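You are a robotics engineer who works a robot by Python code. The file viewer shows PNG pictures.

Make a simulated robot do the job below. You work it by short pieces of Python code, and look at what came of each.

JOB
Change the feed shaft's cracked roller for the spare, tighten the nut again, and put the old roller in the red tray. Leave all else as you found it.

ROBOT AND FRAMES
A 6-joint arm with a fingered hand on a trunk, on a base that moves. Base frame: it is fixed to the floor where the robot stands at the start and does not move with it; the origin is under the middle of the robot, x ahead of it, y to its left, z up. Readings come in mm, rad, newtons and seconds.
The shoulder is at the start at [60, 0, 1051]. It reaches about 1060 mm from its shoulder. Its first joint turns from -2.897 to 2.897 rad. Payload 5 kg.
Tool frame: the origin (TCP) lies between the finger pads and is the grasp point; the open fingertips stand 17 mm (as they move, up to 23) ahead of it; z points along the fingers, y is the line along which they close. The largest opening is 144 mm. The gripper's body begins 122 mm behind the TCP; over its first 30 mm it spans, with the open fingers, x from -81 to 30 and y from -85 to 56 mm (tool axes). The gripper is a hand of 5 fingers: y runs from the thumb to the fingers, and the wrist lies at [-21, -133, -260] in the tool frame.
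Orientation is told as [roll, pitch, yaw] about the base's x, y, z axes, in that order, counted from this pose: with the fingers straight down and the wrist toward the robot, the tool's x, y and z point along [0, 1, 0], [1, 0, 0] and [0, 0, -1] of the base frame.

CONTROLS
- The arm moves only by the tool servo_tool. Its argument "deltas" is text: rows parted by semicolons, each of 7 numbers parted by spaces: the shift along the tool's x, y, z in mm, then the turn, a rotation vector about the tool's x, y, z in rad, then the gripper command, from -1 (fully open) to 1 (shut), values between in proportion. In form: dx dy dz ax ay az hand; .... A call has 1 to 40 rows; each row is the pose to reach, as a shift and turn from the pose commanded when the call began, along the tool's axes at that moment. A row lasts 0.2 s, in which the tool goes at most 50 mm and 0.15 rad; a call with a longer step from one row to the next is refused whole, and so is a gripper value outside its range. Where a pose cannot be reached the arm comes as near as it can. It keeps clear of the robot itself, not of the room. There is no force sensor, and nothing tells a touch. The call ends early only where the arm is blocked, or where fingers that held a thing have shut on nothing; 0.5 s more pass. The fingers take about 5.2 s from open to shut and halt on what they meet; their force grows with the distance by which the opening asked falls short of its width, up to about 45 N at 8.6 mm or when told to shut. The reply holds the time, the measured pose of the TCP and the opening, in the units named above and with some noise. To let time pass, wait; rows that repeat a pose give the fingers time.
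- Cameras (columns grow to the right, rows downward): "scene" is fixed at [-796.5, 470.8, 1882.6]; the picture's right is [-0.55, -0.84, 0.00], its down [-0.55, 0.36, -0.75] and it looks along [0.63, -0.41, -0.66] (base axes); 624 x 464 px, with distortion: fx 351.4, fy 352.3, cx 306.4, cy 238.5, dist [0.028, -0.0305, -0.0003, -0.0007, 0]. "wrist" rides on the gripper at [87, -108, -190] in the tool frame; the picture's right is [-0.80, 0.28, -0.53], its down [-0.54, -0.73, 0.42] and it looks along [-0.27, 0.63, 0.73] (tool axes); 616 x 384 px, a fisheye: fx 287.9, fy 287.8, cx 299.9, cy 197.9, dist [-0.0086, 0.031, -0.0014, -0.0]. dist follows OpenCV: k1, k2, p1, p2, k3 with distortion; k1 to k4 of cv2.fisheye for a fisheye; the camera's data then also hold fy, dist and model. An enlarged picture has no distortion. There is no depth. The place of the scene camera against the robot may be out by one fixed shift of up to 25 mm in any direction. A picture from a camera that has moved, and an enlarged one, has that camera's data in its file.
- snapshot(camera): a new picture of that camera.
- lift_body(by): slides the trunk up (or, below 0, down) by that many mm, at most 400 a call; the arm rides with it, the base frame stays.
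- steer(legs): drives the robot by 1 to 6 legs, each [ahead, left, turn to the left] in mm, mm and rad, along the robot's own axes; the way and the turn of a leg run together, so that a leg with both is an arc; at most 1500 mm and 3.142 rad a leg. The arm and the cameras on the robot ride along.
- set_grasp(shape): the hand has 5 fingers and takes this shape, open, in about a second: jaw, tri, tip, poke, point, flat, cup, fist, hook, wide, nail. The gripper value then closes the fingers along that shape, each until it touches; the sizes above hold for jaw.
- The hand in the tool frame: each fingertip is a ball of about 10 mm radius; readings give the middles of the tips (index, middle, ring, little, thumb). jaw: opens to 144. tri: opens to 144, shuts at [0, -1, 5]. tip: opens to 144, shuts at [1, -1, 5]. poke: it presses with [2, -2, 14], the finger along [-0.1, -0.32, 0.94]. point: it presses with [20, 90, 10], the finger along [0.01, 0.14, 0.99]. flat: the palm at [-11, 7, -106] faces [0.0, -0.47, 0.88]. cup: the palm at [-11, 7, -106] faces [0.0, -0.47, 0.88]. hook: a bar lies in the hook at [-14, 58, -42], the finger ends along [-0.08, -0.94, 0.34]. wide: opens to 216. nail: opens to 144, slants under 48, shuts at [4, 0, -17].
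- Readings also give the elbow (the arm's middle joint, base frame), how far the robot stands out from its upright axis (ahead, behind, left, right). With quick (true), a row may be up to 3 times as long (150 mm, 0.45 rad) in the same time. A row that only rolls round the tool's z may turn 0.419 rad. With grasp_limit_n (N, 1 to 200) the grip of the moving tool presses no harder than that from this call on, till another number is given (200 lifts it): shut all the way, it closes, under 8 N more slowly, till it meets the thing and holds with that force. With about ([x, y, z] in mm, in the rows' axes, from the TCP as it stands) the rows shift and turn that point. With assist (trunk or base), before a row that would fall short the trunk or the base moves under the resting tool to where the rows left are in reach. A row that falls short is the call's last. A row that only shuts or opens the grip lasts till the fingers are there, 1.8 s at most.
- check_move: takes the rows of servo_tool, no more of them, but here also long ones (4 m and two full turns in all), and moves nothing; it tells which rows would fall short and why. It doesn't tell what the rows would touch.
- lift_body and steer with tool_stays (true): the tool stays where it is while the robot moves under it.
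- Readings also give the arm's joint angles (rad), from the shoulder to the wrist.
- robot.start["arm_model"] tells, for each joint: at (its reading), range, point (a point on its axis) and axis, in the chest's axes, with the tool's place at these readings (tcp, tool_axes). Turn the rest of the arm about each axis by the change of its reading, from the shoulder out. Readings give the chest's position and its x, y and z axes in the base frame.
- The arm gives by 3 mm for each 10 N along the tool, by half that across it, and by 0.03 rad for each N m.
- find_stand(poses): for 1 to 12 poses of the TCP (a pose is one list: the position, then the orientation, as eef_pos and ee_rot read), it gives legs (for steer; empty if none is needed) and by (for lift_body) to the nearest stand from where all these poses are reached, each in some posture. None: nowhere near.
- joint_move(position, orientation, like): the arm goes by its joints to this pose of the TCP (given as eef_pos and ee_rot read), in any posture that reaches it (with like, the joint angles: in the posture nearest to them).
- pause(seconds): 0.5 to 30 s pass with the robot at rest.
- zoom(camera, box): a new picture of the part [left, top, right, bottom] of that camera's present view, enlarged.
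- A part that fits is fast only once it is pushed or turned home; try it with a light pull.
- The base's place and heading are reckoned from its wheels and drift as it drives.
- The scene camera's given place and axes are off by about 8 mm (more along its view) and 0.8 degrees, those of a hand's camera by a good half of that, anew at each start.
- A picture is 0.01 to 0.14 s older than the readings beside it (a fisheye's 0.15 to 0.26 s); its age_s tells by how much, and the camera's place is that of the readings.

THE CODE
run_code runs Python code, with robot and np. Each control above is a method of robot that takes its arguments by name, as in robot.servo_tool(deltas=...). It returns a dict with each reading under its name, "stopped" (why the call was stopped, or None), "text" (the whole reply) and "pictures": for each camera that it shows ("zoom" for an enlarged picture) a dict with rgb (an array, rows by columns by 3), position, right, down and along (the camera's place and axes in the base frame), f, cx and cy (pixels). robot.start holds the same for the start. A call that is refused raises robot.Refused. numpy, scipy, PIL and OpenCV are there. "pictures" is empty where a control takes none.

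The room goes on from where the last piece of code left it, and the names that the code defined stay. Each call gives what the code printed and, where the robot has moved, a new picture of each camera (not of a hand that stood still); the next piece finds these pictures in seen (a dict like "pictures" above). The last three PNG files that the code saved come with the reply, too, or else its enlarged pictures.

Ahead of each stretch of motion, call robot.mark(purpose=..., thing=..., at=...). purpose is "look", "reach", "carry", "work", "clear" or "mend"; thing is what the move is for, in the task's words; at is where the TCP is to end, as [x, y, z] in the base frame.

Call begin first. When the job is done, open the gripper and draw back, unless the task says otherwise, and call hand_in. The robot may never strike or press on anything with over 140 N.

Request:
begin()

```text
The code runs in /workdir/runs/start0.
time_s: 0.0
eef_pos: [481.7, -198.4, 1042.9]
ee_rot: [0.0, 0.001, 0.001]
width: 143.5
shape: jaw
fingertips: [[8.6, 81.1, 5.8], [-15.8, 82.4, 6.2], [-38.9, 83.0, -0.1], [-60.6, 80.3, -25.4], [-0.3, -83.5, 2.5]]
joint angles: [0.651, -0.215, 0.0, 2.129, 0.318, 0.894, -1.199]
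elbow: [29.6, 21.9, 1404.4]
trunk travel left (down, up): [-460.0, 130.0]
robot x, y, heading: [-0.2, 1.2, 0.003]
stands out: [590.0, 319.0, 319.0, 319.0]
chest position: [0.6, -0.3, 1049.6]
chest axes: [[1.0, 0.0, -0.0003], [0.0, 1.0, 0.0], [0.0003, 0.0, 1.0]]
at 0 s; pictures: scene, wrist
```

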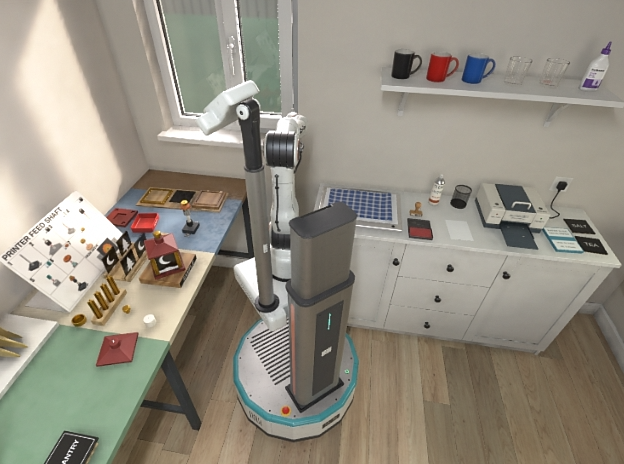

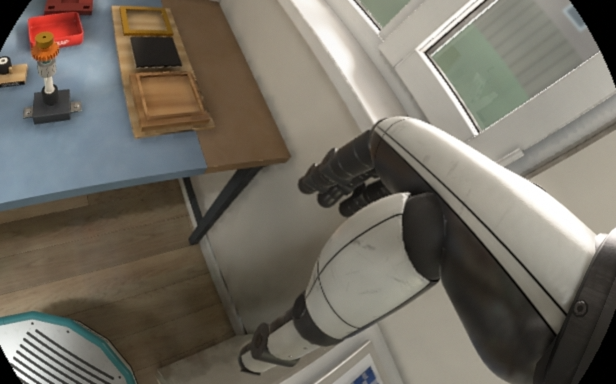

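```python
print(robot.start.keys())
print(robot.start["arm_model"])
for k,v in robot.start["pictures"].items():
    print(k,{a:b for a,b in v.items() if a!='rgb'})
from PIL import Image
def zoom(cam,box,name=None):
    r=robot.zoom(camera=cam,box=box)
    p=r["pictures"]["zoom"]
    if name: Image.fromarray(p["rgb"]).save(name)
    return p
z1=zoom("scene",[0,180,130,310],"z1.png")
z2=zoom("scene",[100,170,240,280],"z2.png")
z3=zoom("wrist",[0,0,160,140],"z3.png")
print({a:b for a,b in z1.items() if a!='rgb'}, z1['rgb'].shape)
```

```text
dict_keys(['stopped', 'text', 'time_s', 'eef_pos', 'ee_rot', 'width', 'shape', 'fingertips', 'joint angles', 'elbow', 'trunk travel left (down, up)', 'robot x, y, heading', 'stands out', 'chest position', 'chest axes', 'pictures', 'arm_model'])
{'at': [0.65083, -0.2152, 0.0, 2.12913, 0.31748, 0.89448, -1.19991], 'range': [[-2.86234, 2.86234], [-1.46608, 2.05949], [0.0, 0.0], [0.03491, 2.56563], [-2.86234, 2.86234], [-2.86234, 2.86234], [-3.00197, 3.00197]], 'point': [[59.7, 0.0, -171.4], [59.6, 0.0, 0.3], [41.6, 13.7, 103.9], [29.9, 22.6, 354.2], [138.7, -60.3, 346.9], [347.7, -219.5, 253.1], [389.9, -219.5, 197.2]], 'axis': [[0.0003, 0.0, -1.0], [0.6059, 0.7955, 0.0002], [0.0, 0.0, 0.0], [0.6059, 0.7955, 0.0002], [0.7493, -0.5706, -0.3362], [0.9455, 0.314, 0.0865], [0.6021, 0.0, -0.7985]], 'slides': [False, False, False, False, False, False, False], 'tcp': [481.1, -198.1, -7.1], 'tool_axes': [[-0.0001, 1.0, 0.0], [1.0, 0.0001, 0.0003], [0.0003, 0.0, -1.0]]}
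scene {'position': array([-796.5,  470.8, 1882.6]), 'right': array([-0.545 , -0.8384,  0.    ]), 'down': array([-0.552 ,  0.3589, -0.7527]), 'along': array([ 0.631 , -0.4102, -0.6584]), 'f': 351.4, 'cx': 306.4, 'cy': 238.5, 'fy': 352.3, 'dist': array([ 0.028 , -0.0305, -0.0003, -0.0007,  0.    ]), 'model': 'radial', 'age_s': 0.128}
wrist {'position': array([ 373.7, -111.4, 1232.7]), 'right': array([ 0.2844, -0.7957,  0.5348]), 'down': array([-0.725 , -0.5434, -0.4231]), 'along': array([ 0.6272, -0.2673, -0.7315]), 'f': 287.9, 'cx': 299.9, 'cy': 197.9, 'fy': 287.8, 'dist': array([-0.0086,  0.031 , -0.0014, -0.    ]), 'model': 'fisheye', 'age_s': 0.185}
{'position': array([-796.5,  470.8, 1882.6]), 'right': array([-0.545 , -0.8384,  0.    ]), 'down': array([-0.552 ,  0.3589, -0.7527]), 'along': array([ 0.631 , -0.4102, -0.6584]), 'f': 1248.6, 'cx': 1164.9, 'cy': 205.8, 'age_s': 0.128} (458, 624, 3)
at 0 s; pictures: z1.png, z2.png, z3.png
```

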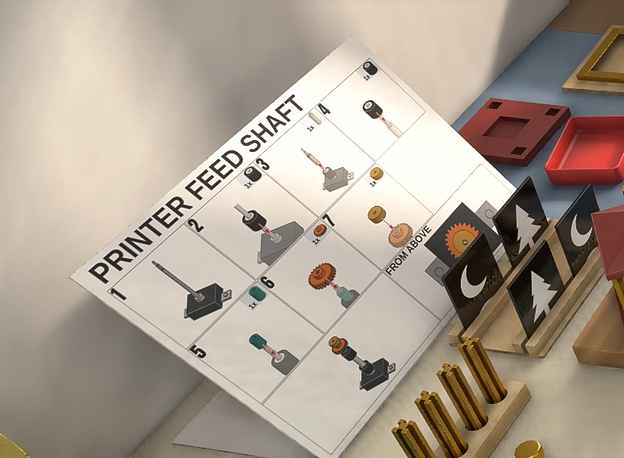

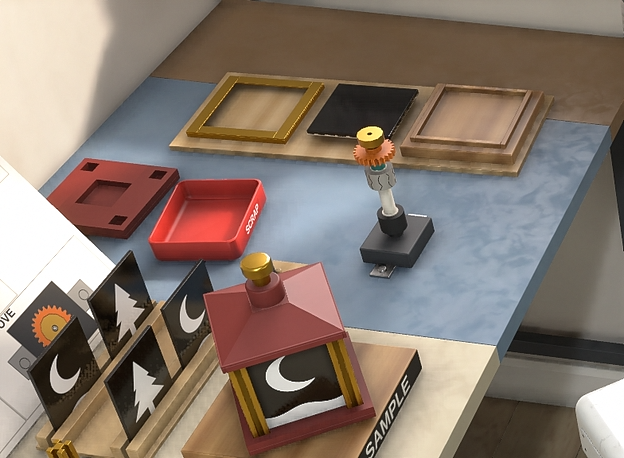

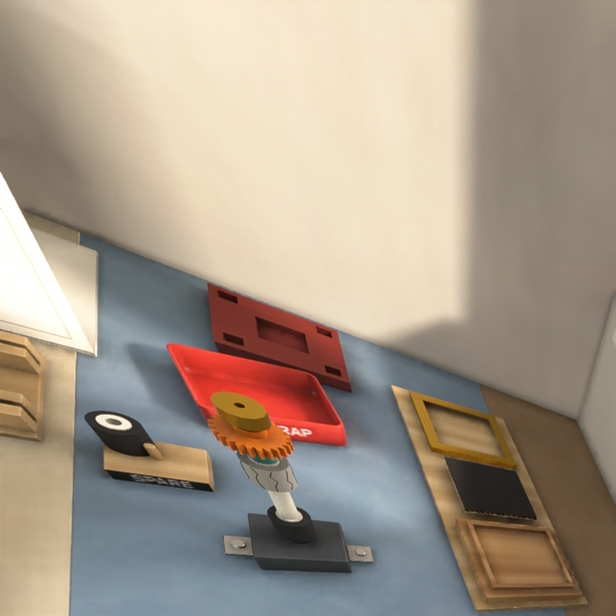

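```python
z1=zoom("scene",[0,215,70,285],"z1.png")
z2=zoom("scene",[45,190,115,260],"z2.png")
z3=zoom("scene",[40,235,120,315],"z3.png")
```

```text
at 0 s; pictures: z1.png, z2.png, z3.png
```

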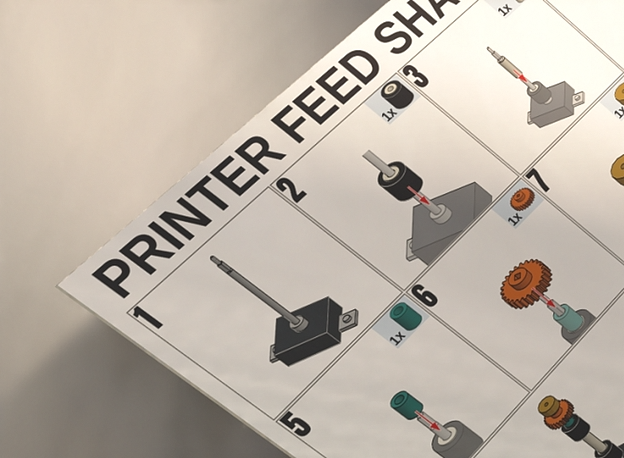

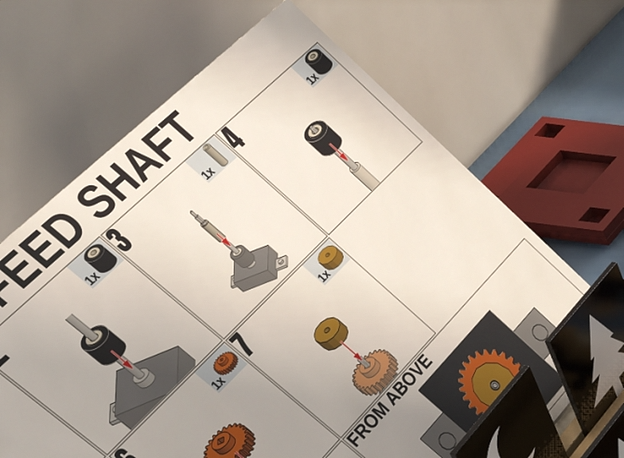

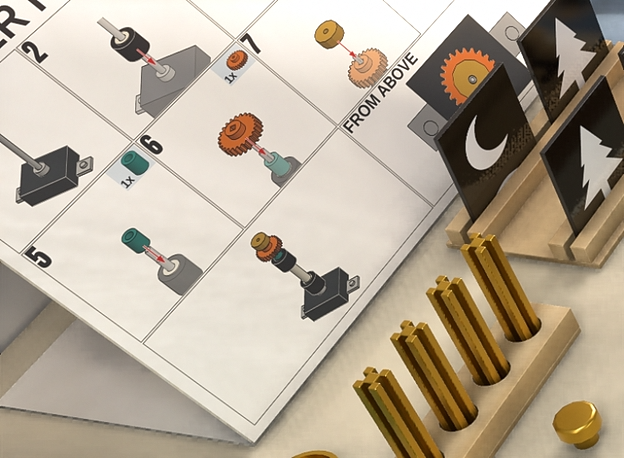

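```python
zs=zoom("scene",[165,192,215,242],"z1.png")
zw=zoom("wrist",[15,25,95,125],"z2.png")
zw2=zoom("wrist",[0,45,50,95],"z3.png")
for z in (zs,zw,zw2): print({a:b for a,b in z.items() if a!='rgb'}, z['rgb'].shape)
```

```text
{'position': array([-796.5,  470.8, 1882.6]), 'right': array([-0.545 , -0.8384,  0.    ]), 'down': array([-0.552 ,  0.3589, -0.7527]), 'along': array([ 0.631 , -0.4102, -0.6584]), 'f': 3238.4, 'cx': 1380.4, 'cy': 426.4, 'age_s': 0.128} (458, 624, 3)
{'position': array([ 373.7, -111.4, 1232.7]), 'right': array([ 0.2844, -0.7957,  0.5348]), 'down': array([-0.725 , -0.5434, -0.4231]), 'along': array([ 0.6272, -0.2673, -0.7315]), 'f': 701.3, 'cx': 1233.4, 'cy': 792.2, 'age_s': 0.185} (616, 616, 3)
{'position': array([ 373.7, -111.4, 1232.7]), 'right': array([ 0.2844, -0.7957,  0.5348]), 'down': array([-0.725 , -0.5434, -0.4231]), 'along': array([ 0.6272, -0.2673, -0.7315]), 'f': 375.9, 'cx': 805.9, 'cy': 805.9, 'age_s': 0.185} (616, 616, 3)
at 0 s; pictures: z1.png, z2.png, z3.png
```

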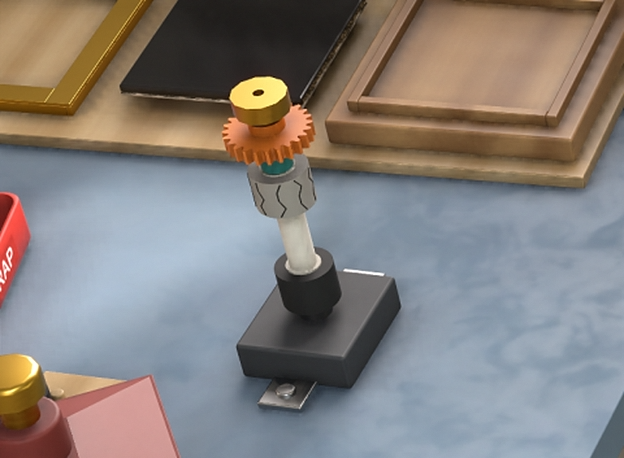

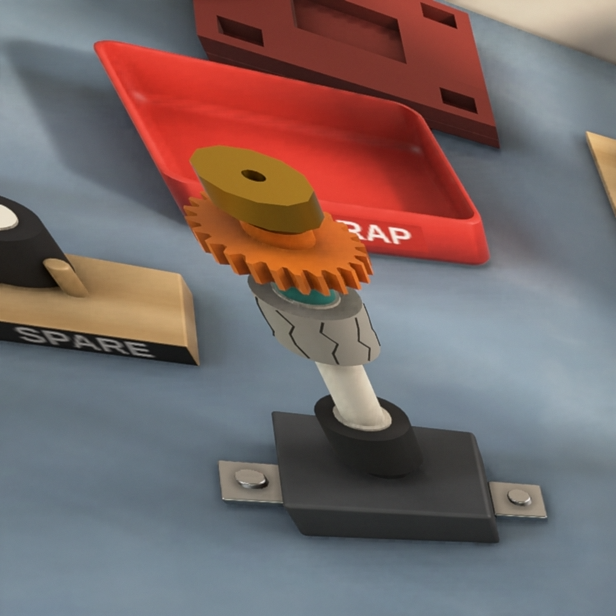

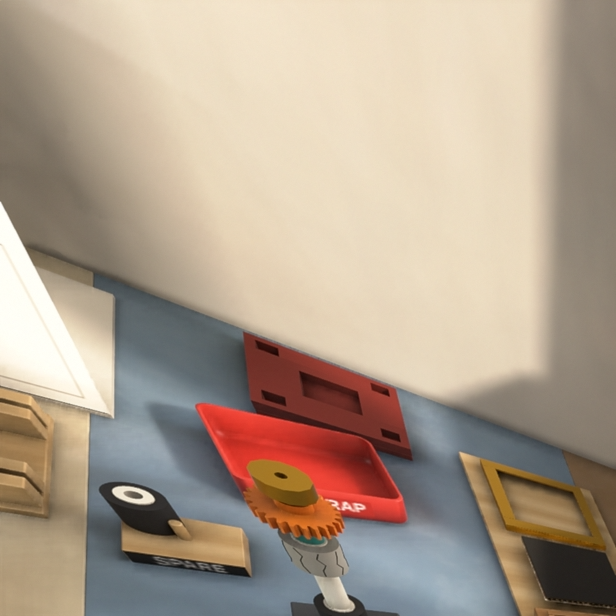

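```python
import cv2
from scipy.spatial.transform import Rotation as Rot
np.set_printoptions(precision=3,suppress=True,linewidth=150)
def camR(p): 
    R=np.array([p['right'],p['down'],p['along']]).T
    u,s,vt=np.linalg.svd(R); return u@vt
def ray(p,uv):
    uv=np.array(uv,float)
    K=np.array([[p['f'],0,p['cx']],[0,p.get('fy',p['f']),p['cy']],[0,0,1.]])
    m=p.get('model')
    if m=='fisheye':
        x=(uv[0]-p['cx'])/p['f']; y=(uv[1]-p['cy'])/p['fy']; rd=np.hypot(x,y); th=rd; k=p['dist']
        for i in range(30):
            th-= (th*(1+k[0]*th**2+k[1]*th**4+k[2]*th**6+k[3]*th**8)-rd)/(1+3*k[0]*th**2+5*k[1]*th**4+7*k[2]*th**6+9*k[3]*th**8)
        d=np.array([np.sin(th)*x/max(rd,1e-9),np.sin(th)*y/max(rd,1e-9),np.cos(th)])
    elif m=='radial':
        x,y=cv2.undistortPoints(uv.reshape(1,1,2),K,np.array(p['dist'])).ravel(); d=np.array([x,y,1])
    else:
        d=np.array([(uv[0]-p['cx'])/p['f'],(uv[1]-p['cy'])/p.get('fy',p['f']),1])
    d=camR(p)@d
    return np.array(p['position'],float), d/np.linalg.norm(d)
def proj(p,X):
    X=np.atleast_2d(np.array(X,float)); c=(X-p['position'])@camR(p)
    m=p.get('model')
    if m=='fisheye':
        r=np.hypot(c[:,0],c[:,1]); th=np.arctan2(r,c[:,2]); k=p['dist']
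        td=th*(1+k[0]*th**2+k[1]*th**4+k[2]*th**6+k[3]*th**8)
        x=td*c[:,0]/np.maximum(r,1e-9); y=td*c[:,1]/np.maximum(r,1e-9)
    else:
        x=c[:,0]/c[:,2]; y=c[:,1]/c[:,2]
        if m=='radial':
            k=p['dist']; r2=x*x+y*y; s=1+k[0]*r2+k[1]*r2**2+k[4]*r2**3
            x,y=x*s+2*k[2]*x*y+k[3]*(r2+2*x*x), y*s+k[2]*(r2+2*y*y)+2*k[3]*x*y
    return np.c_[p['f']*x+p['cx'],p.get('fy',p['f'])*y+p['cy']]
def tri(*obs):
    A=np.zeros((3,3));b=np.zeros(3);rs=[]
    for p,uv in obs:
        o,d=ray(p,uv); M=np.eye(3)-np.outer(d,d); A+=M;b+=M@o; rs.append((o,M))
    X=np.linalg.solve(A,b)
    return X,[float(np.linalg.norm(M@(X-o))) for o,M in rs]
def onz(p,uv,z):
    o,d=ray(p,uv); return o+d*(z-o[2])/d[2]
print('nut',tri((zs,(258.5,92.5)),(zw,(253.5,176))))
print('bolt',tri((zs,(286,389)),(zw,(250,477))))
print('corner',tri((zs,(344,358)),(zw,(288,508))))
print('corner',tri((zs,(395,277)),(zw,(494,514))))
print('corner',tri((zs,(237,347)),(zw,(273,412))))
print('corner bottom',tri((zs,(350,388)),(zw,(304,534))))
S0=robot.start['pictures']['scene'];W0=robot.start['pictures']['wrist']
Image.fromarray(S0['rgb']).resize((1248,928),Image.LANCZOS).save('a.png')
Image.fromarray(W0['rgb']).resize((1232,768),Image.LANCZOS).save('b.png')
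```

```text
nut (array([593.035, 220.992, 958.015]), [3.58479598781826, 3.584795987818553])
bolt (array([559.552, 252.664, 806.541]), [3.319905401019892, 3.3199054010198785])
corner (array([549.884, 222.433, 820.104]), [3.472475906606729, 3.4724759066070114])
corner (array([600.27, 178.  , 820.98]), [2.084545795930127, 2.0845457959301905])
corner (array([587.823, 265.57 , 820.192]), [3.528234409889181, 3.5282344098892864])
corner bottom (array([550.255, 223.655, 800.724]), [3.0445999542180755, 3.0445999542180915])
at 0 s; pictures: a.png, b.png
```

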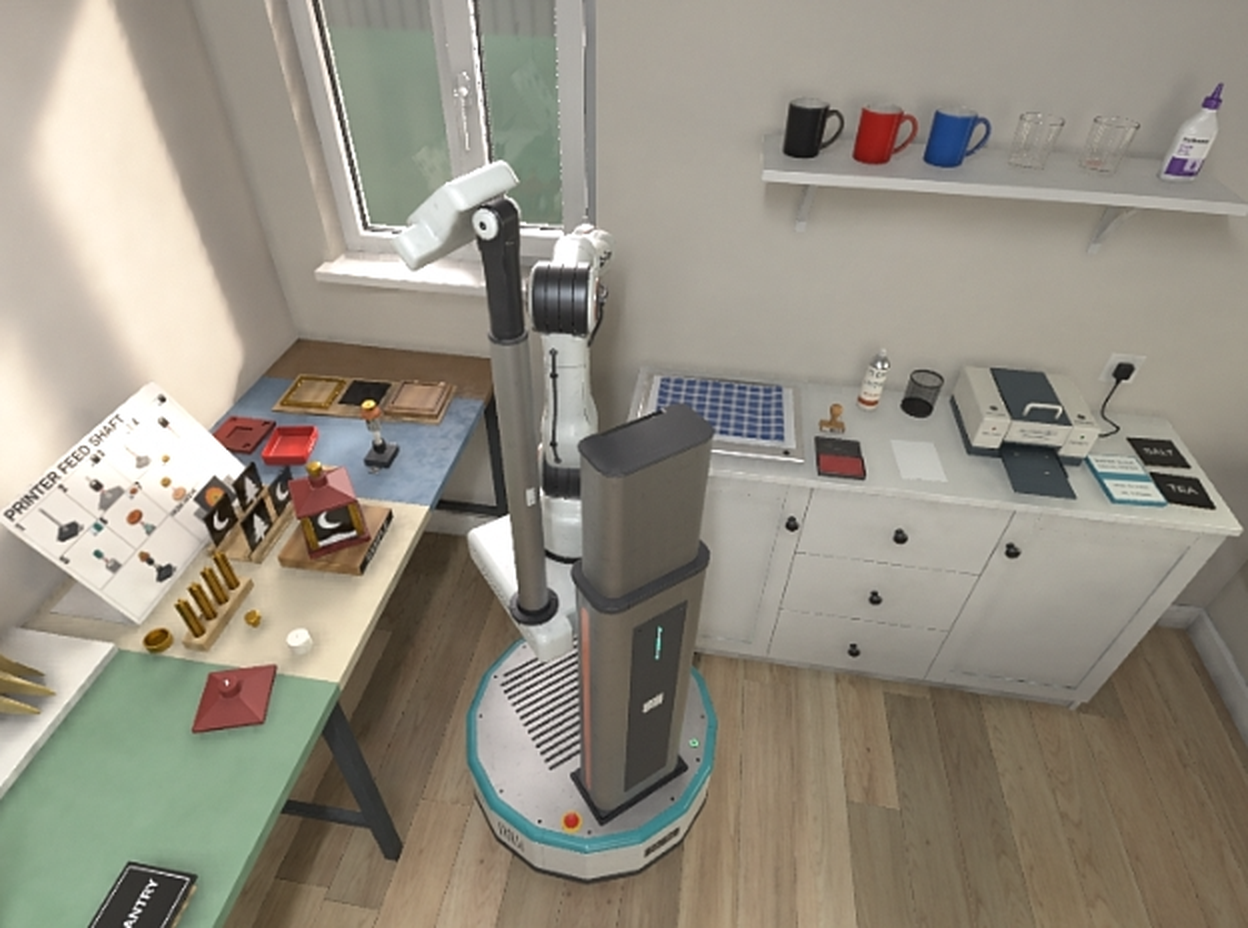

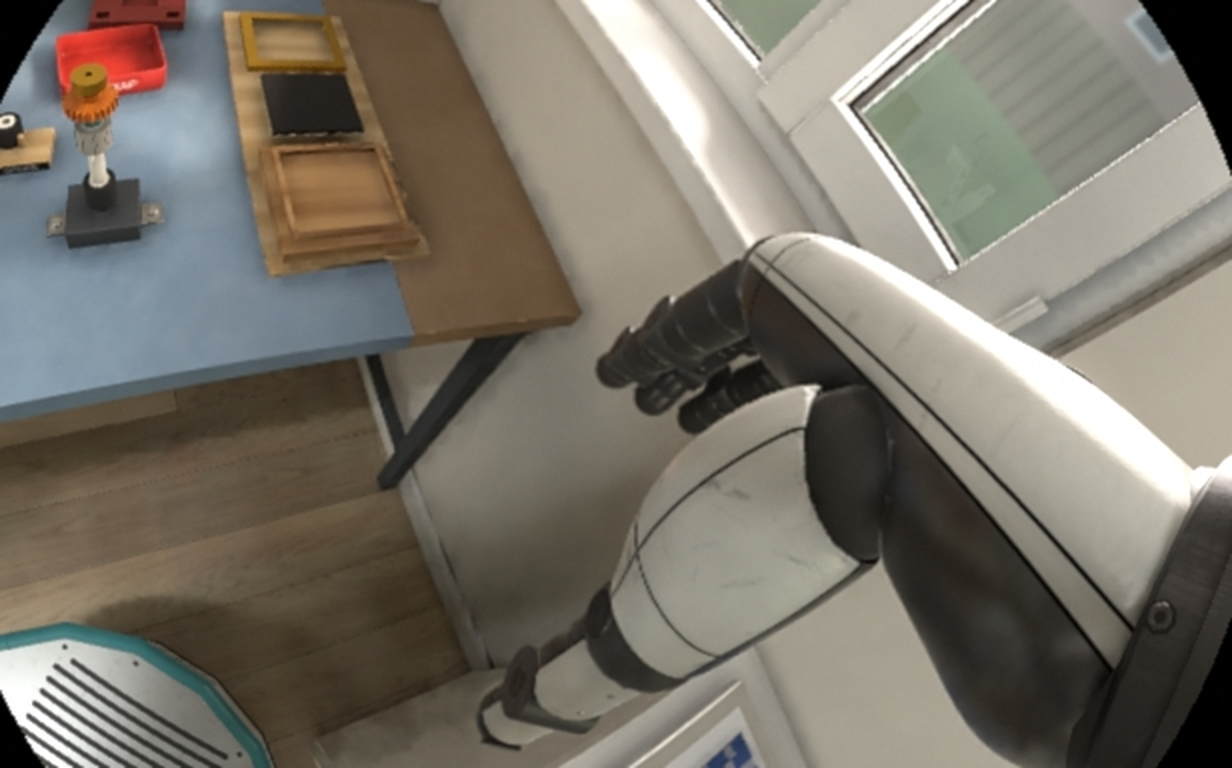

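```python
from PIL import ImageDraw
def plan(p,z,x0,x1,y0,y1,s=1.0,grid=100):
    # picture: up = +x, left = +y
    ys=np.arange(y1,y0,-1/s); xs=np.arange(x1,x0,-1/s)
    X,Y=np.meshgrid(xs,ys,indexing='ij')
    P=np.c_[X.ravel(),Y.ravel(),np.full(X.size,z)]
    uv=proj(p,P).astype(np.float32)
    im=cv2.remap(np.ascontiguousarray(p['rgb']),uv[:,0].reshape(X.shape),uv[:,1].reshape(X.shape),cv2.INTER_CUBIC)
    im=Image.fromarray(im); d=ImageDraw.Draw(im)
    if grid:
        for x in np.arange(np.ceil(x0/grid)*grid,x1,grid):
            d.line([(0,(x1-x)*s),(im.size[0],(x1-x)*s)],fill=(255,255,0),width=1); d.text((2,(x1-x)*s),f"x{x:.0f}",fill=(255,0,0))
        for y in np.arange(np.ceil(y0/grid)*grid,y1,grid):
            d.line([((y1-y)*s,0),((y1-y)*s,im.size[1])],fill=(255,255,0),width=1); d.text(((y1-y)*s+2,2),f"y{y:.0f}",fill=(255,0,0))
    return im
zA=zoom("scene",[60,160,260,310])
plan(zA,802,0,1100,-200,900,0.9).save('a.png')
plan(W0,802,0,1100,-200,900,0.9).save('b.png')
```

```text
at 0 s; pictures: a.png, b.png
```

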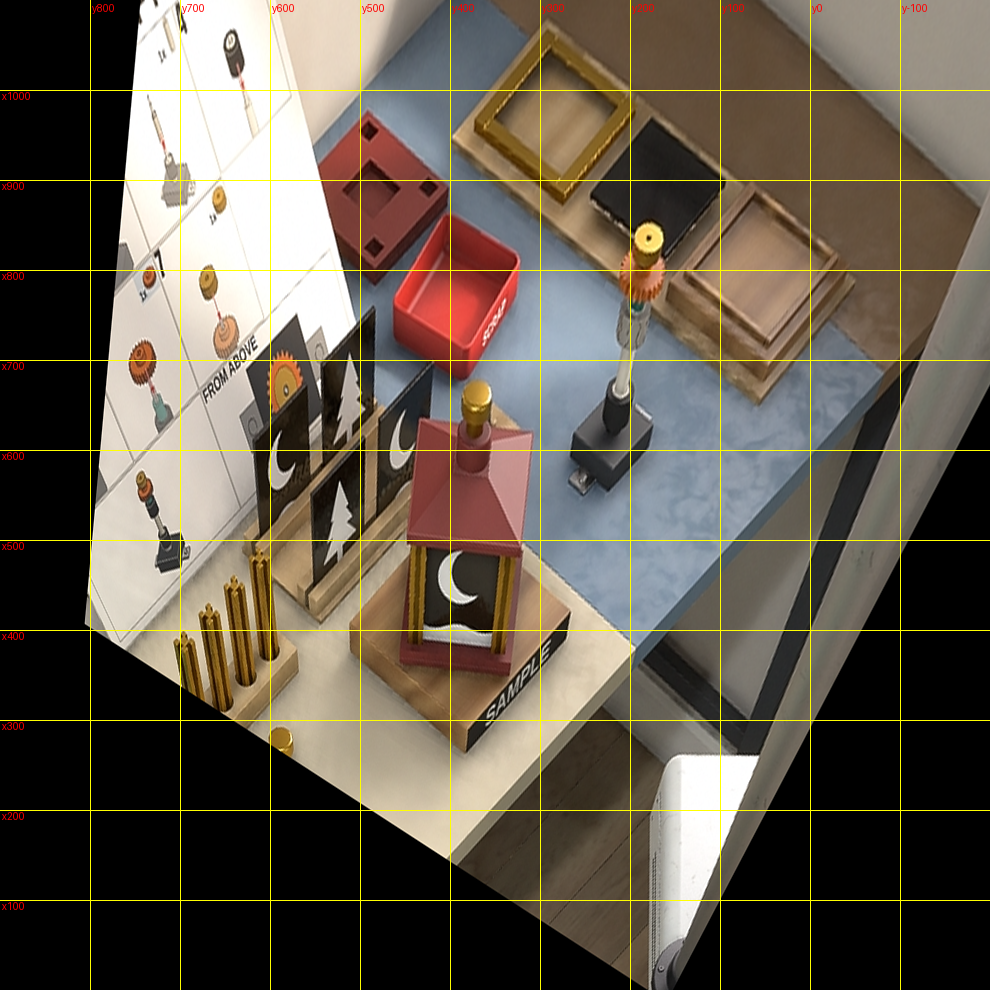

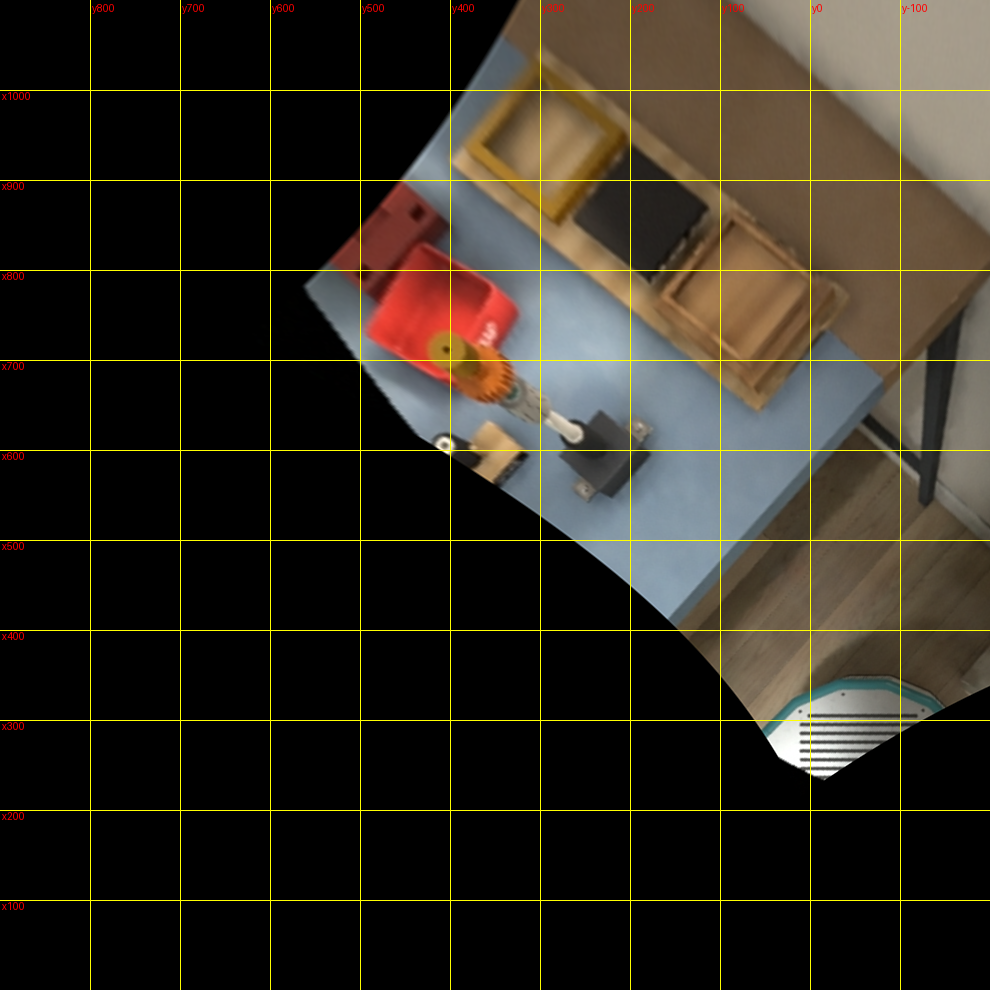

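```python
def elev(p,c,z0,z1,w=40,s=6,tick=10):
    # reproject on the vertical plane through c that faces the camera
    c=np.array(c[:2],float); d=c-p['position'][:2]; d/=np.linalg.norm(d); r=np.array([d[1],-d[0]])
    us=np.arange(-w,w,1/s); zs_=np.arange(z1,z0,-1/s)
    Z,U=np.meshgrid(zs_,us,indexing='ij')
    P=np.c_[c[0]+r[0]*U.ravel(),c[1]+r[1]*U.ravel(),Z.ravel()]
    uv=proj(p,P).astype(np.float32)
    im=Image.fromarray(cv2.remap(np.ascontiguousarray(p['rgb']),uv[:,0].reshape(Z.shape),uv[:,1].reshape(Z.shape),cv2.INTER_CUBIC))
    dr=ImageDraw.Draw(im)
    for z in np.arange(np.ceil(z0/tick)*tick,z1,tick):
        dr.line([(0,(z1-z)*s),(25,(z1-z)*s)],fill=(255,255,0)); dr.text((27,(z1-z)*s-5),f"{z:.0f}",fill=(255,255,0))
    for u in np.arange(-w+w%tick,w,tick):
        dr.line([((u+w)*s,0),((u+w)*s,12 if u else 25)],fill=(255,255,0))
    return im
def hcat(ims):
    W=sum(i.size[0] for i in ims);H=max(i.size[1] for i in ims);o=Image.new('RGB',(W,H));x=0
    for i in ims:o.paste(i,(x,0));x+=i.size[0]
    return o
cs=onz(zs,(258.5,92.5),958); cw=onz(zw,(253.5,176),958); print(cs,cw)
hcat([elev(zs,cs,790,980,s=5),elev(zw,cw,790,980,s=5)]).save('a.png')
z1=zoom("scene",[15,245,50,275]); z2=zoom("scene",[55,245,90,275]); z3=zoom("scene",[85,232,120,262]); z4=zoom("scene",[70,222,105,252])
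hcat([Image.fromarray(z1['rgb']),Image.fromarray(z2['rgb'])]).save('b.png')
hcat([Image.fromarray(z3['rgb']),Image.fromarray(z4['rgb'])]).save('c.png')
```

```text
[599.283 221.241 958.   ] [588.843 216.681 958.   ]
at 0 s; pictures: a.png, b.png, c.png
```

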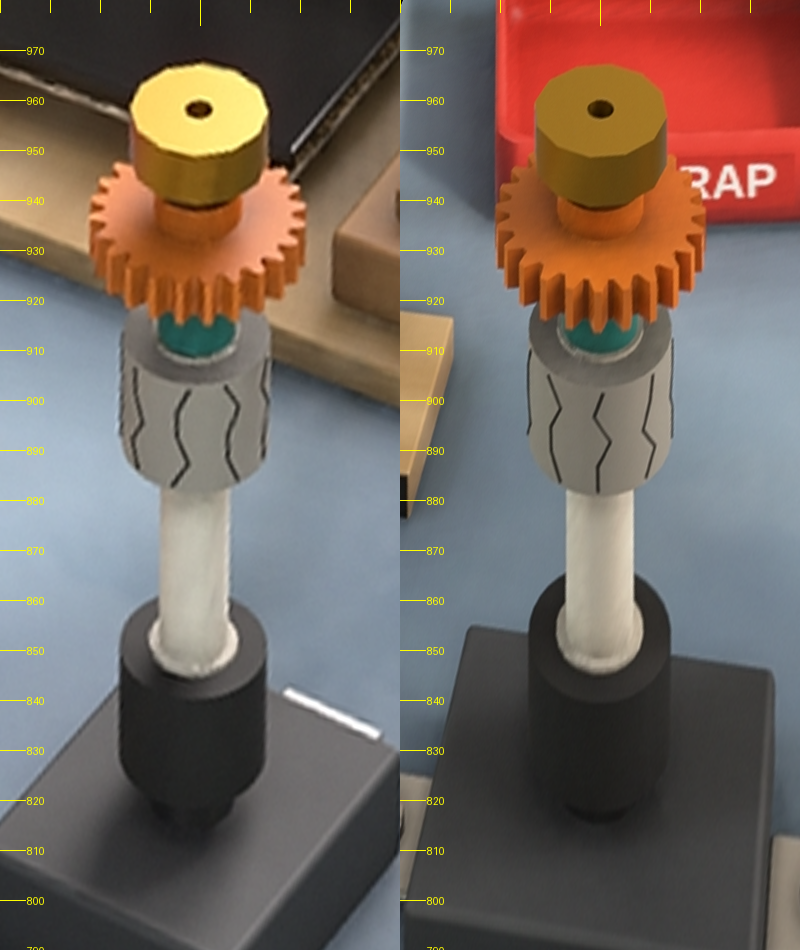

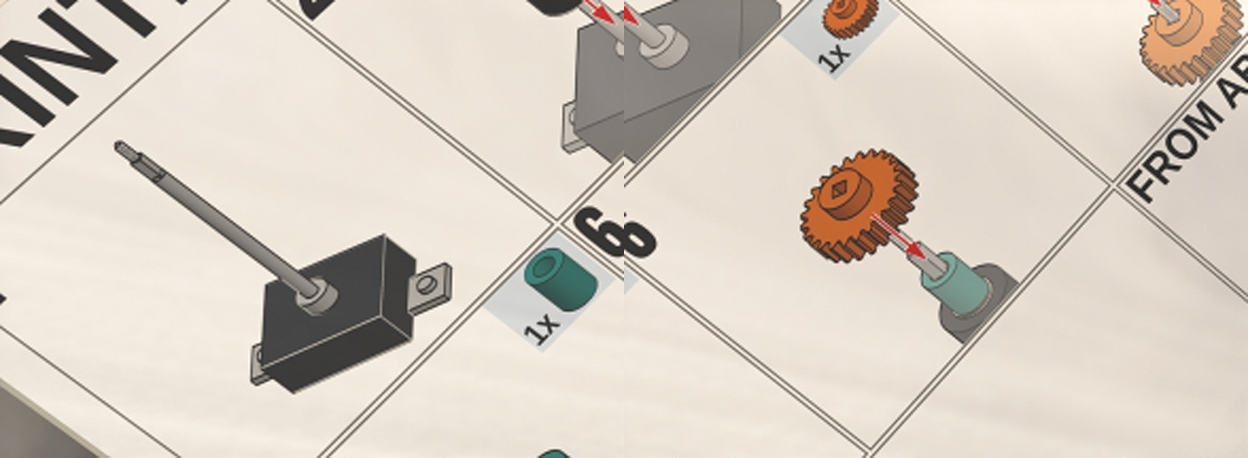

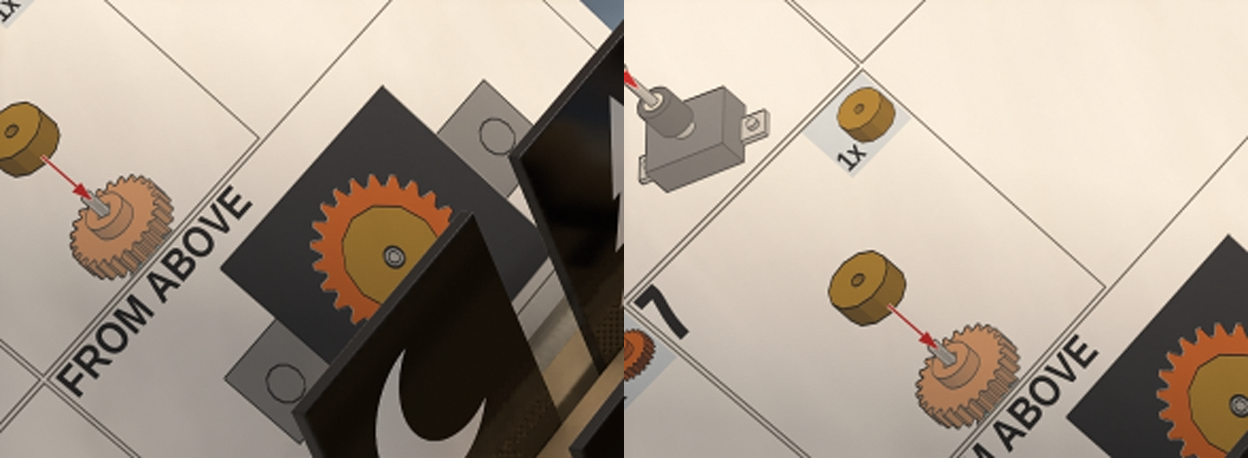

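```python
from scipy.optimize import least_squares
AM=robot.start['arm_model']
R0=np.array([[0,1,0],[1,0,0],[0,0,-1.]]).T
def Rof(rpy): return Rot.from_euler('xyz',rpy).as_matrix()@R0
def rpyof(R): return Rot.from_matrix(R@R0.T).as_euler('xyz')
def fk(q,chest=np.array([0.6,-0.3,1049.6]),pts=False):
    T=np.eye(4); P=[]
    for i in range(7):
        a=np.array(AM['axis'][i]); p=np.array(AM['point'][i])
        P.append(T[:3,:3]@p+T[:3,3]+chest)
        if np.linalg.norm(a)<.5: continue
        R=Rot.from_rotvec(a/np.linalg.norm(a)*(q[i]-AM['at'][i])).as_matrix()
        M=np.eye(4);M[:3,:3]=R;M[:3,3]=p-R@p;T=T@M
    pos=T[:3,:3]@np.array(AM['tcp'])+T[:3,3]+chest; R=T[:3,:3]@np.array(AM['tool_axes']).T
    return (pos,R,np.array(P)) if pts else (pos,R)
idx=[0,1,3,4,5,6]; lo=np.array(AM['range'])[idx,0]; hi=np.array(AM['range'])[idx,1]
def ik(pos,R,q0,chest=np.array([0.6,-0.3,1049.6])):
    def f(x):
        q=np.zeros(7);q[idx]=x;p,Rr=fk(q,chest)
        return np.r_[p-pos,300*Rot.from_matrix(Rr@R.T).as_rotvec()]
    s=least_squares(f,np.clip(np.array(q0)[idx],lo+1e-4,hi-1e-4),bounds=(lo,hi))
    q=np.zeros(7);q[idx]=s.x; return q,np.linalg.norm(s.fun),np.linalg.svd(s.jac)[1][-1]
q=np.array(AM['at']); p0=np.array(robot.start['eef_pos'])
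for t in np.linspace(0,1,10): q,e,sv=ik(p0+t*(np.array([593,221,962])-p0),Rof([0,0,0]),q)
qn=q.copy()
for sgn in (1,-1):
    q=qn.copy()
    for y in np.arange(0,200,10)*sgn:
        q,e,sv=ik(np.array([593,221,962]),Rof([0,0,np.radians(y)]),q)
        P=fk(q,pts=True)[2]
        print(y,q[idx],round(e,1),round(sv),P[3].round(),P[5].round(),P[6].round())
        if e>1:break
```

```text
0 [-0.464  0.099  2.007 -0.731  0.597  0.745] 0.0 67 [ 126.   33. 1398.] [ 460.  200. 1222.] [ 502.  200. 1166.]
10 [-0.412  0.088  2.021 -0.476  0.491  0.389] 0.0 56 [ 124.   28. 1399.] [ 465.  177. 1222.] [ 507.  184. 1166.]
20 [-0.359  0.09   2.019 -0.129  0.449 -0.091] 0.0 52 [ 126.   25. 1399.] [ 475.  155. 1222.] [ 515.  170. 1166.]
30 [-0.308  0.106  2.     0.197  0.488 -0.591] 0.0 56 [ 133.   23. 1398.] [ 488.  136. 1222.] [ 525.  157. 1166.]
40 [-0.262  0.134  1.965  0.399  0.589 -0.998] 0.0 67 [ 143.   22. 1395.] [ 505.  119. 1222.] [ 537.  146. 1166.]
50 [-0.224  0.174  1.916  0.486  0.723 -1.306] 0.0 82 [ 157.   22. 1392.] [ 524.  105. 1222.] [ 551.  137. 1166.]
60 [-0.194  0.222  1.854  0.5    0.872 -1.549] 0.0 97 [ 174.   22. 1386.] [ 545.   95. 1222.] [ 566.  131. 1166.]
70 [-0.173  0.276  1.782  0.471  1.026 -1.753] 0.0 108 [ 192.   23. 1380.] [ 567.   88. 1222.] [ 582.  128. 1166.]
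80 [-0.161  0.335  1.7    0.414  1.181 -1.935] 0.0 113 [ 212.   24. 1371.] [ 591.   86. 1222.] [ 598.  128. 1166.]
90 [-0.158  0.398  1.612  0.34   1.336 -2.104] 0.0 112 [ 231.   27. 1361.] [ 614.   88. 1222.] [ 614.  130. 1166.]
100 [-0.161  0.461  1.518  0.253  1.491 -2.268] 0.0 108 [ 250.   31. 1349.] [ 637.   93. 1222.] [ 630.  135. 1166.]
110 [-0.171  0.526  1.421  0.154  1.646 -2.433] 0.0 103 [ 268.   36. 1336.] [ 659.  103. 1222.] [ 644.  143. 1166.]
120 [-0.187  0.589  1.322  0.043  1.801 -2.602] 0.0 96 [ 285.   42. 1322.] [ 678.  116. 1222.] [ 657.  153. 1166.]
130 [-0.207  0.651  1.224 -0.079  1.957 -2.781] 0.0 87 [ 300.   50. 1308.] [ 695.  133. 1222.] [ 668.  165. 1166.]
140 [-0.23   0.71   1.128 -0.217  2.114 -2.973] 0.0 78 [ 313.   59. 1293.] [ 709.  152. 1222.] [ 677.  179. 1166.]
150 [-0.283  0.693  1.149 -0.273  2.09  -3.002] 31.9 78 [ 306.   71. 1297.] [ 696.  184. 1225.] [ 663.  206. 1167.]
0 [-0.464  0.099  2.007 -0.731  0.597  0.745] 0.0 67 [ 126.   33. 1398.] [ 460.  200. 1222.] [ 502.  200. 1166.]
-10 [-0.512  0.124  1.977 -0.89   0.737  0.984] 0.0 82 [ 132.   40. 1396.] [ 458.  223. 1222.] [ 500.  216. 1166.]
-20 [-0.553  0.16   1.933 -0.984  0.891  1.148] 0.0 96 [ 141.   50. 1393.] [ 460.  246. 1222.] [ 500.  232. 1166.]
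-30 [-0.585  0.206  1.875 -1.042  1.049  1.267] 0.0 107 [ 152.   61. 1388.] [ 467.  269. 1222.] [ 503.  248. 1166.]
-40 [-0.609  0.259  1.805 -1.078  1.208  1.356] 0.0 112 [ 165.   73. 1382.] [ 477.  290. 1222.] [ 509.  263. 1166.]
-50 [-0.623  0.317  1.726 -1.101  1.366  1.427] 0.0 111 [ 180.   86. 1374.] [ 491.  309. 1222.] [ 518.  277. 1166.]
-60 [-0.63   0.378  1.64  -1.119  1.521  1.485] 0.0 107 [ 195.   98. 1364.] [ 508.  326. 1222.] [ 529.  289. 1166.]
-70 [-0.628  0.441  1.548 -1.134  1.675  1.533] 0.0 101 [ 211.  109. 1353.] [ 527.  339. 1222.] [ 542.  299. 1166.]
-80 [-0.62   0.506  1.451 -1.15   1.827  1.574] 0.0 93 [ 227.  119. 1340.] [ 549.  349. 1222.] [ 556.  307. 1166.]
-90 [-0.606  0.569  1.353 -1.168  1.979  1.608] 0.0 85 [ 244.  127. 1327.] [ 572.  354. 1222.] [ 572.  312. 1166.]
-100 [-0.588  0.632  1.254 -1.19   2.13   1.638] 0.0 75 [ 260.  133. 1312.] [ 595.  356. 1222.] [ 588.  314. 1166.]
-110 [-0.565  0.692  1.158 -1.216  2.281  1.664] 0.0 65 [ 276.  137. 1297.] [ 618.  354. 1222.] [ 604.  314. 1166.]
-120 [-0.539  0.748  1.065 -1.248  2.433  1.686] 0.0 54 [ 291.  138. 1283.] [ 641.  347. 1222.] [ 620.  311. 1166.]
-130 [-0.511  0.798  0.981 -1.283  2.583  1.707] 0.0 42 [ 305.  137. 1269.] [ 662.  337. 1222.] [ 635.  305. 1166.]
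-140 [-0.48   0.84   0.909 -1.318  2.727  1.73 ] 0.0 31 [ 317.  133. 1257.] [ 681.  323. 1222.] [ 649.  296. 1166.]
-150 [-0.448  0.872  0.855 -1.339  2.853  1.769] 0.0 21 [ 327.  128. 1247.] [ 698.  306. 1222.] [ 661.  285. 1166.]
-160 [-0.416  0.881  0.84  -1.251  2.862  1.919] 1.7 20 [ 333.  120. 1245.] [ 709.  286. 1222.] [ 670.  272. 1166.]
at 0 s; pictures: none, as the robot has not moved
```

```python
def meas(n=8):
    rs=[robot.snapshot(camera='wrist') for i in range(n)]
    return rs
rs=meas(6)
print(rs[0]['text'])
for r in rs: print(r.get('eef_pos'),r.get('ee_rot'),r.get('width'),r.get('joint angles'),r['pictures']['wrist']['position'],r['pictures']['wrist']['along'])
```

```text
taken
None None None None [ 373.7 -111.4 1232.7] [ 0.627 -0.267 -0.732]
None None None None [ 373.7 -111.4 1232.7] [ 0.627 -0.267 -0.732]
None None None None [ 373.7 -111.4 1232.7] [ 0.627 -0.267 -0.732]
None None None None [ 373.7 -111.4 1232.7] [ 0.627 -0.267 -0.732]
None None None None [ 373.7 -111.4 1232.7] [ 0.627 -0.267 -0.732]
None None None None [ 373.7 -111.4 1232.7] [ 0.627 -0.267 -0.732]
at 0 s; pictures: none, as the robot has not moved
```

```python
class St: pass
st=St(); st.p=np.array(robot.start['eef_pos'],float); st.R=Rof([0,0,0]); st.w=144.; st.last=robot.start; LOG=[]
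def Y(deg,tilt=0.): return Rof([0,0,np.radians(deg)])@Rot.from_rotvec([tilt,0,0]).as_matrix()
def gv(w): return float(np.clip(1-2*w/144.,-1,1))
def rows_of(poses):
    out=[]
    for p,R,w in poses:
        d=st.R.T@(np.array(p)-st.p); a=Rot.from_matrix(st.R.T@R).as_rotvec()
        out.append(" ".join(f"{v:.3f}" for v in d)+" "+" ".join(f"{v:.6f}" for v in a)+f" {gv(w):.4f}")
    return "; ".join(out)
def tipsW(r): 
    return np.array(r['eef_pos'])+np.array(r['fingertips'])@Rof(r['ee_rot']).T
def report(r):
    e=np.array(r['eef_pos'])-st.p; a=Rot.from_matrix(Rof(r['ee_rot'])@st.R.T).as_rotvec()
    print('t',r['time_s'],'pos',r['eef_pos'],'rot',r['ee_rot'],'err',e.round(1),a.round(3),'w',r['width'],'stop',r['stopped'])
    print('   tips',r['fingertips'])
def run(poses,quiet=False,**kw):
    r=None
    for i in range(0,len(poses),40):
        ch=poses[i:i+40]
        r=robot.servo_tool(deltas=rows_of(ch),**kw)
        st.last=r
        if r['stopped']:
            print('STOPPED',r['text']); st.p=np.array(r['eef_pos']); st.R=Rof(r['ee_rot']); st.w=ch[-1][2]; LOG.append((st.p,st.R,r)); raise RuntimeError('stopped')
        st.p=np.array(ch[-1][0],float); st.R=ch[-1][1]; st.w=ch[-1][2]; LOG.append((st.p,st.R,r))
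    if not quiet: report(r)
    return r
def seg(a,b,v=35,om=0.11,n=None,ease=True):
    (p0,Ra,w0),(p1,Rb,w1)=a,b; p0=np.array(p0,float);p1=np.array(p1,float)
    rv=Rot.from_matrix(Ra.T@Rb).as_rotvec()
    if n is None: n=int(max(1,np.ceil(max(np.linalg.norm(p1-p0)/v,np.linalg.norm(rv)/om))))
    out=[]
    for k in range(1,n+1):
        t=k/n
        s=t-0.3*np.sin(2*np.pi*t)/(2*np.pi) if ease else t
        out.append((p0+s*(p1-p0),Ra@Rot.from_rotvec(rv*s).as_matrix(),w1))
    return out
def cur(): return (st.p.copy(),st.R.copy(),st.w)
def go(p=None,R=None,w=None,v=35,om=0.11,n=None,**kw):
    b=(st.p if p is None else p, st.R if R is None else R, st.w if w is None else w)
    return run(seg(cur(),b,v,om,n),**kw)
def zat(cam,X,half):
    # enlarged picture about the point X; half = half width in px of the plain picture
    p=robot.snapshot(camera=cam)['pictures'][cam]; u,v=proj(p,X)[0]; H,W=p['rgb'].shape[:2]
    hv=half if cam=='wrist' else half*0.74
    return zoom(cam,[float(max(0,u-half)),float(max(0,v-hv)),float(min(W,u+half)),float(min(H,v+hv))])
robot.mark(purpose="reach",thing="nut",at=[593,221,961])
r=robot.set_grasp(shape='tri'); report(r)
r=go([575,160,1045],Y(-20),80)
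print(r['text'])
C=np.array([593,221,958.])
A1=zat('wrist',C-[0,0,20],35); A1s=zat('wrist',[575,355,825],35); A1f=r['pictures']['wrist']
hcat([Image.fromarray(A1['rgb']),Image.fromarray(A1s['rgb'])]).save('a.png')
```

```text
t 0.9 pos [481.6, -198.4, 1043.1] rot [0.0, 0.001, -0.001] err [-0.1  0.   0.2] [ 0.     0.001 -0.001] w 143.6 stop None
   tips [[13.5, 80.5, 5.3], [-13.0, 82.6, 6.2], [-37.2, -10.1, -76.2], [-52.4, -13.7, -79.7], [-0.3, -83.5, 2.5]]
t 3.6 pos [576.4, 163.1, 1045.8] rot [-0.004, 0.001, -0.351] err [1.4 3.1 0.8] [-0.003  0.002 -0.002] w 78.6 stop None
   tips [[11.7, 49.7, 6.3], [-13.5, 49.1, 6.0], [-34.9, -9.6, -78.7], [-53.2, -10.8, -88.8], [0.1, -51.0, 3.4]]
time_s: 3.6
eef_pos: [576.4, 163.1, 1045.8]
ee_rot: [-0.004, 0.001, -0.351]
width: 78.6
shape: tri
fingertips: [[11.7, 49.7, 6.3], [-13.5, 49.1, 6.0], [-34.9, -9.6, -78.7], [-53.2, -10.8, -88.8], [0.1, -51.0, 3.4]]
joint angles: [-0.457, -0.033, 0.0, 1.943, -0.883, 1.0, 0.862]
elbow: [82.4, 13.8, 1407.3]
joints allow a turn about the tool's z of: [1.92, -2.618]
trunk travel left (down, up): [-460.0, 130.0]
robot x, y, heading: [-0.2, 1.2, 0.003]
stands out: [666.0, 319.0, 319.0, 319.0]
chest position: [1.8, 1.1, 1050.7]
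chest axes: [[1.0, 0.0, -0.0007], [0.0, 1.0, -0.0009], [0.0007, 0.0009, 1.0]]
Traceback (most recent call last):
  File "code9", line 52, in <module>
    A1=zat('wrist',C-[0,0,20],35); A1s=zat('wrist',[575,355,825],35); A1f=r['pictures']['wrist']
                                                                          ~~~~~~~~~~~~~^^^^^^^^^
KeyError: 'wrist'
at 4 s; pictures: scene, wrist, 025_zoom.png, 027_zoom.png
```

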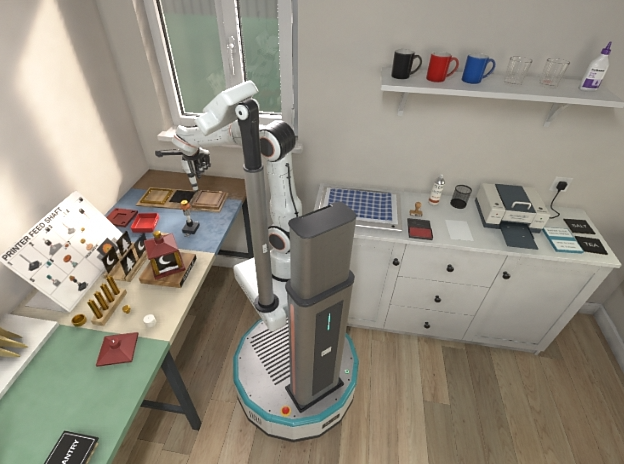

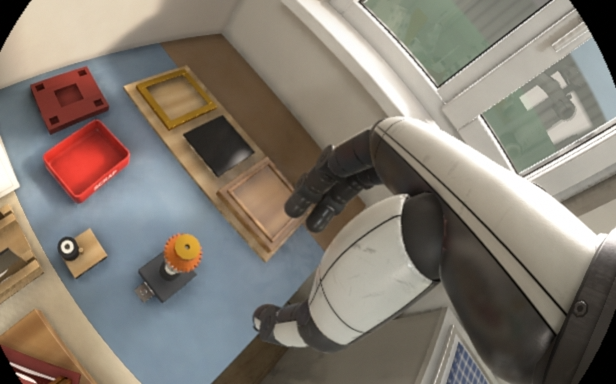

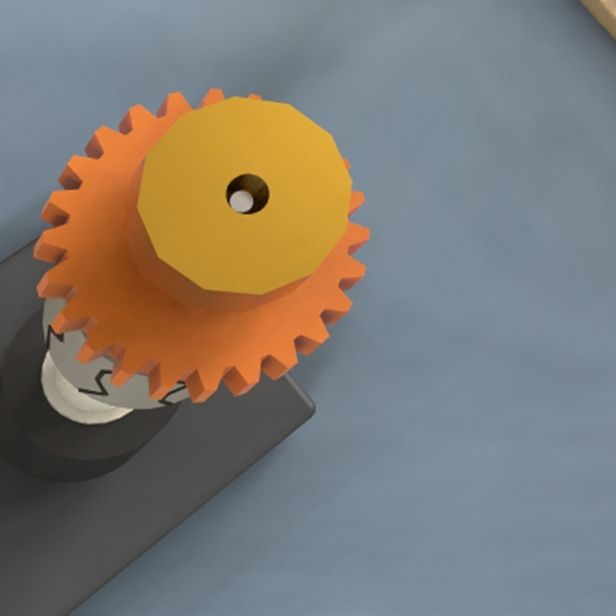

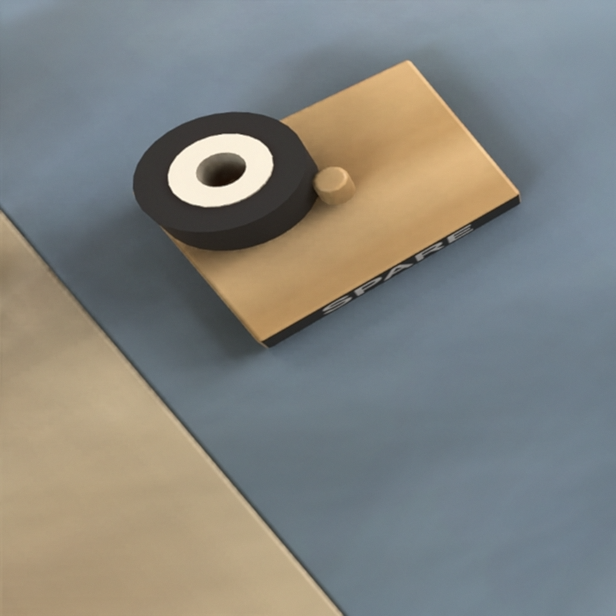

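```python
A1f=seen['wrist']
for p in (A1,A1s,A1f): print({a:b for a,b in p.items() if a!='rgb'})
camT=np.array([87,-108,-190.])
print('cam from reading',np.array(r['eef_pos'])+Rof(r['ee_rot'])@camT)
print('camT start',Rof(robot.start['ee_rot']).T@(W0['position']-robot.start['eef_pos']))
print('camT now',Rof(r['ee_rot']).T@(A1['position']-r['eef_pos']))
print(Rof(robot.start['ee_rot']).T@camR(W0)); print(Rof(r['ee_rot']).T@camR(A1))
print('nut',tri((A1,(247.5,193.5)),(zw,(253.5,176))))
print('spare',tri((A1s,(221,169.5)),(zw2,(133,494.5))))
print('block corner',tri((A1s,(520,195)),(zw2,(249,567))),tri((A1s,(410,61)),(zw2,(243,526))))
A1b=zat('wrist',[580,235,810],35)
A1t=zat('wrist',[740,400,820],55)
hcat([Image.fromarray(A1b['rgb']),Image.fromarray(A1t['rgb'])]).save('a.png')
T=tipsW(r)
F1=zat('wrist',T[0],35);F2=zat('wrist',T[4],35)
hcat([Image.fromarray(F1['rgb']),Image.fromarray(F2['rgb'])]).save('b.png')
Image.fromarray(zat('scene',st.p+[0,0,50],55)['rgb']).save('c.png')
```

```text
{'position': array([ 506.4,  282.6, 1235.2]), 'right': array([-0.004, -0.843,  0.538]), 'down': array([-0.869, -0.263, -0.419]), 'along': array([ 0.495, -0.469, -0.731]), 'f': 2057.9, 'cx': 1103.1, 'cy': -179.0, 'age_s': 0.182}
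{'position': array([ 506.4,  282.6, 1235.2]), 'right': array([-0.004, -0.843,  0.538]), 'down': array([-0.869, -0.263, -0.419]), 'along': array([ 0.495, -0.469, -0.731]), 'f': 1214.8, 'cx': 1493.9, 'cy': -97.8, 'age_s': 0.182}
{'position': array([ 506.4,  282.6, 1235.2]), 'right': array([-0.004, -0.843,  0.538]), 'down': array([-0.869, -0.263, -0.419]), 'along': array([ 0.495, -0.469, -0.731]), 'f': 287.9, 'cx': 299.9, 'cy': 197.9, 'fy': 287.8, 'dist': array([-0.009,  0.031, -0.001, -0.   ]), 'model': 'fisheye', 'age_s': 0.182}
cam from reading [ 505.338  282.578 1235.558]
camT start [  87.108 -108.103 -189.692]
camT now [  87.388 -107.01  -189.644]
[[-0.796 -0.543 -0.268]
 [ 0.283 -0.725  0.628]
 [-0.535  0.424  0.731]]
[[-0.795 -0.544 -0.267]
 [ 0.285 -0.725  0.627]
 [-0.535  0.422  0.732]]
nut (array([602.142, 235.582, 942.251]), [0.8320719852183226, 0.8320719852183387])
spare (array([599.211, 390.831, 814.433]), [0.8508833813768063, 0.8508833813766707])
block corner (array([608.954, 332.976, 789.127]), [0.4088219367563672, 0.4088219367562557]) (array([641.578, 369.42 , 792.314]), [0.28555879962191527, 0.2855587996217578])
at 4 s; pictures: a.png, b.png, c.png
```

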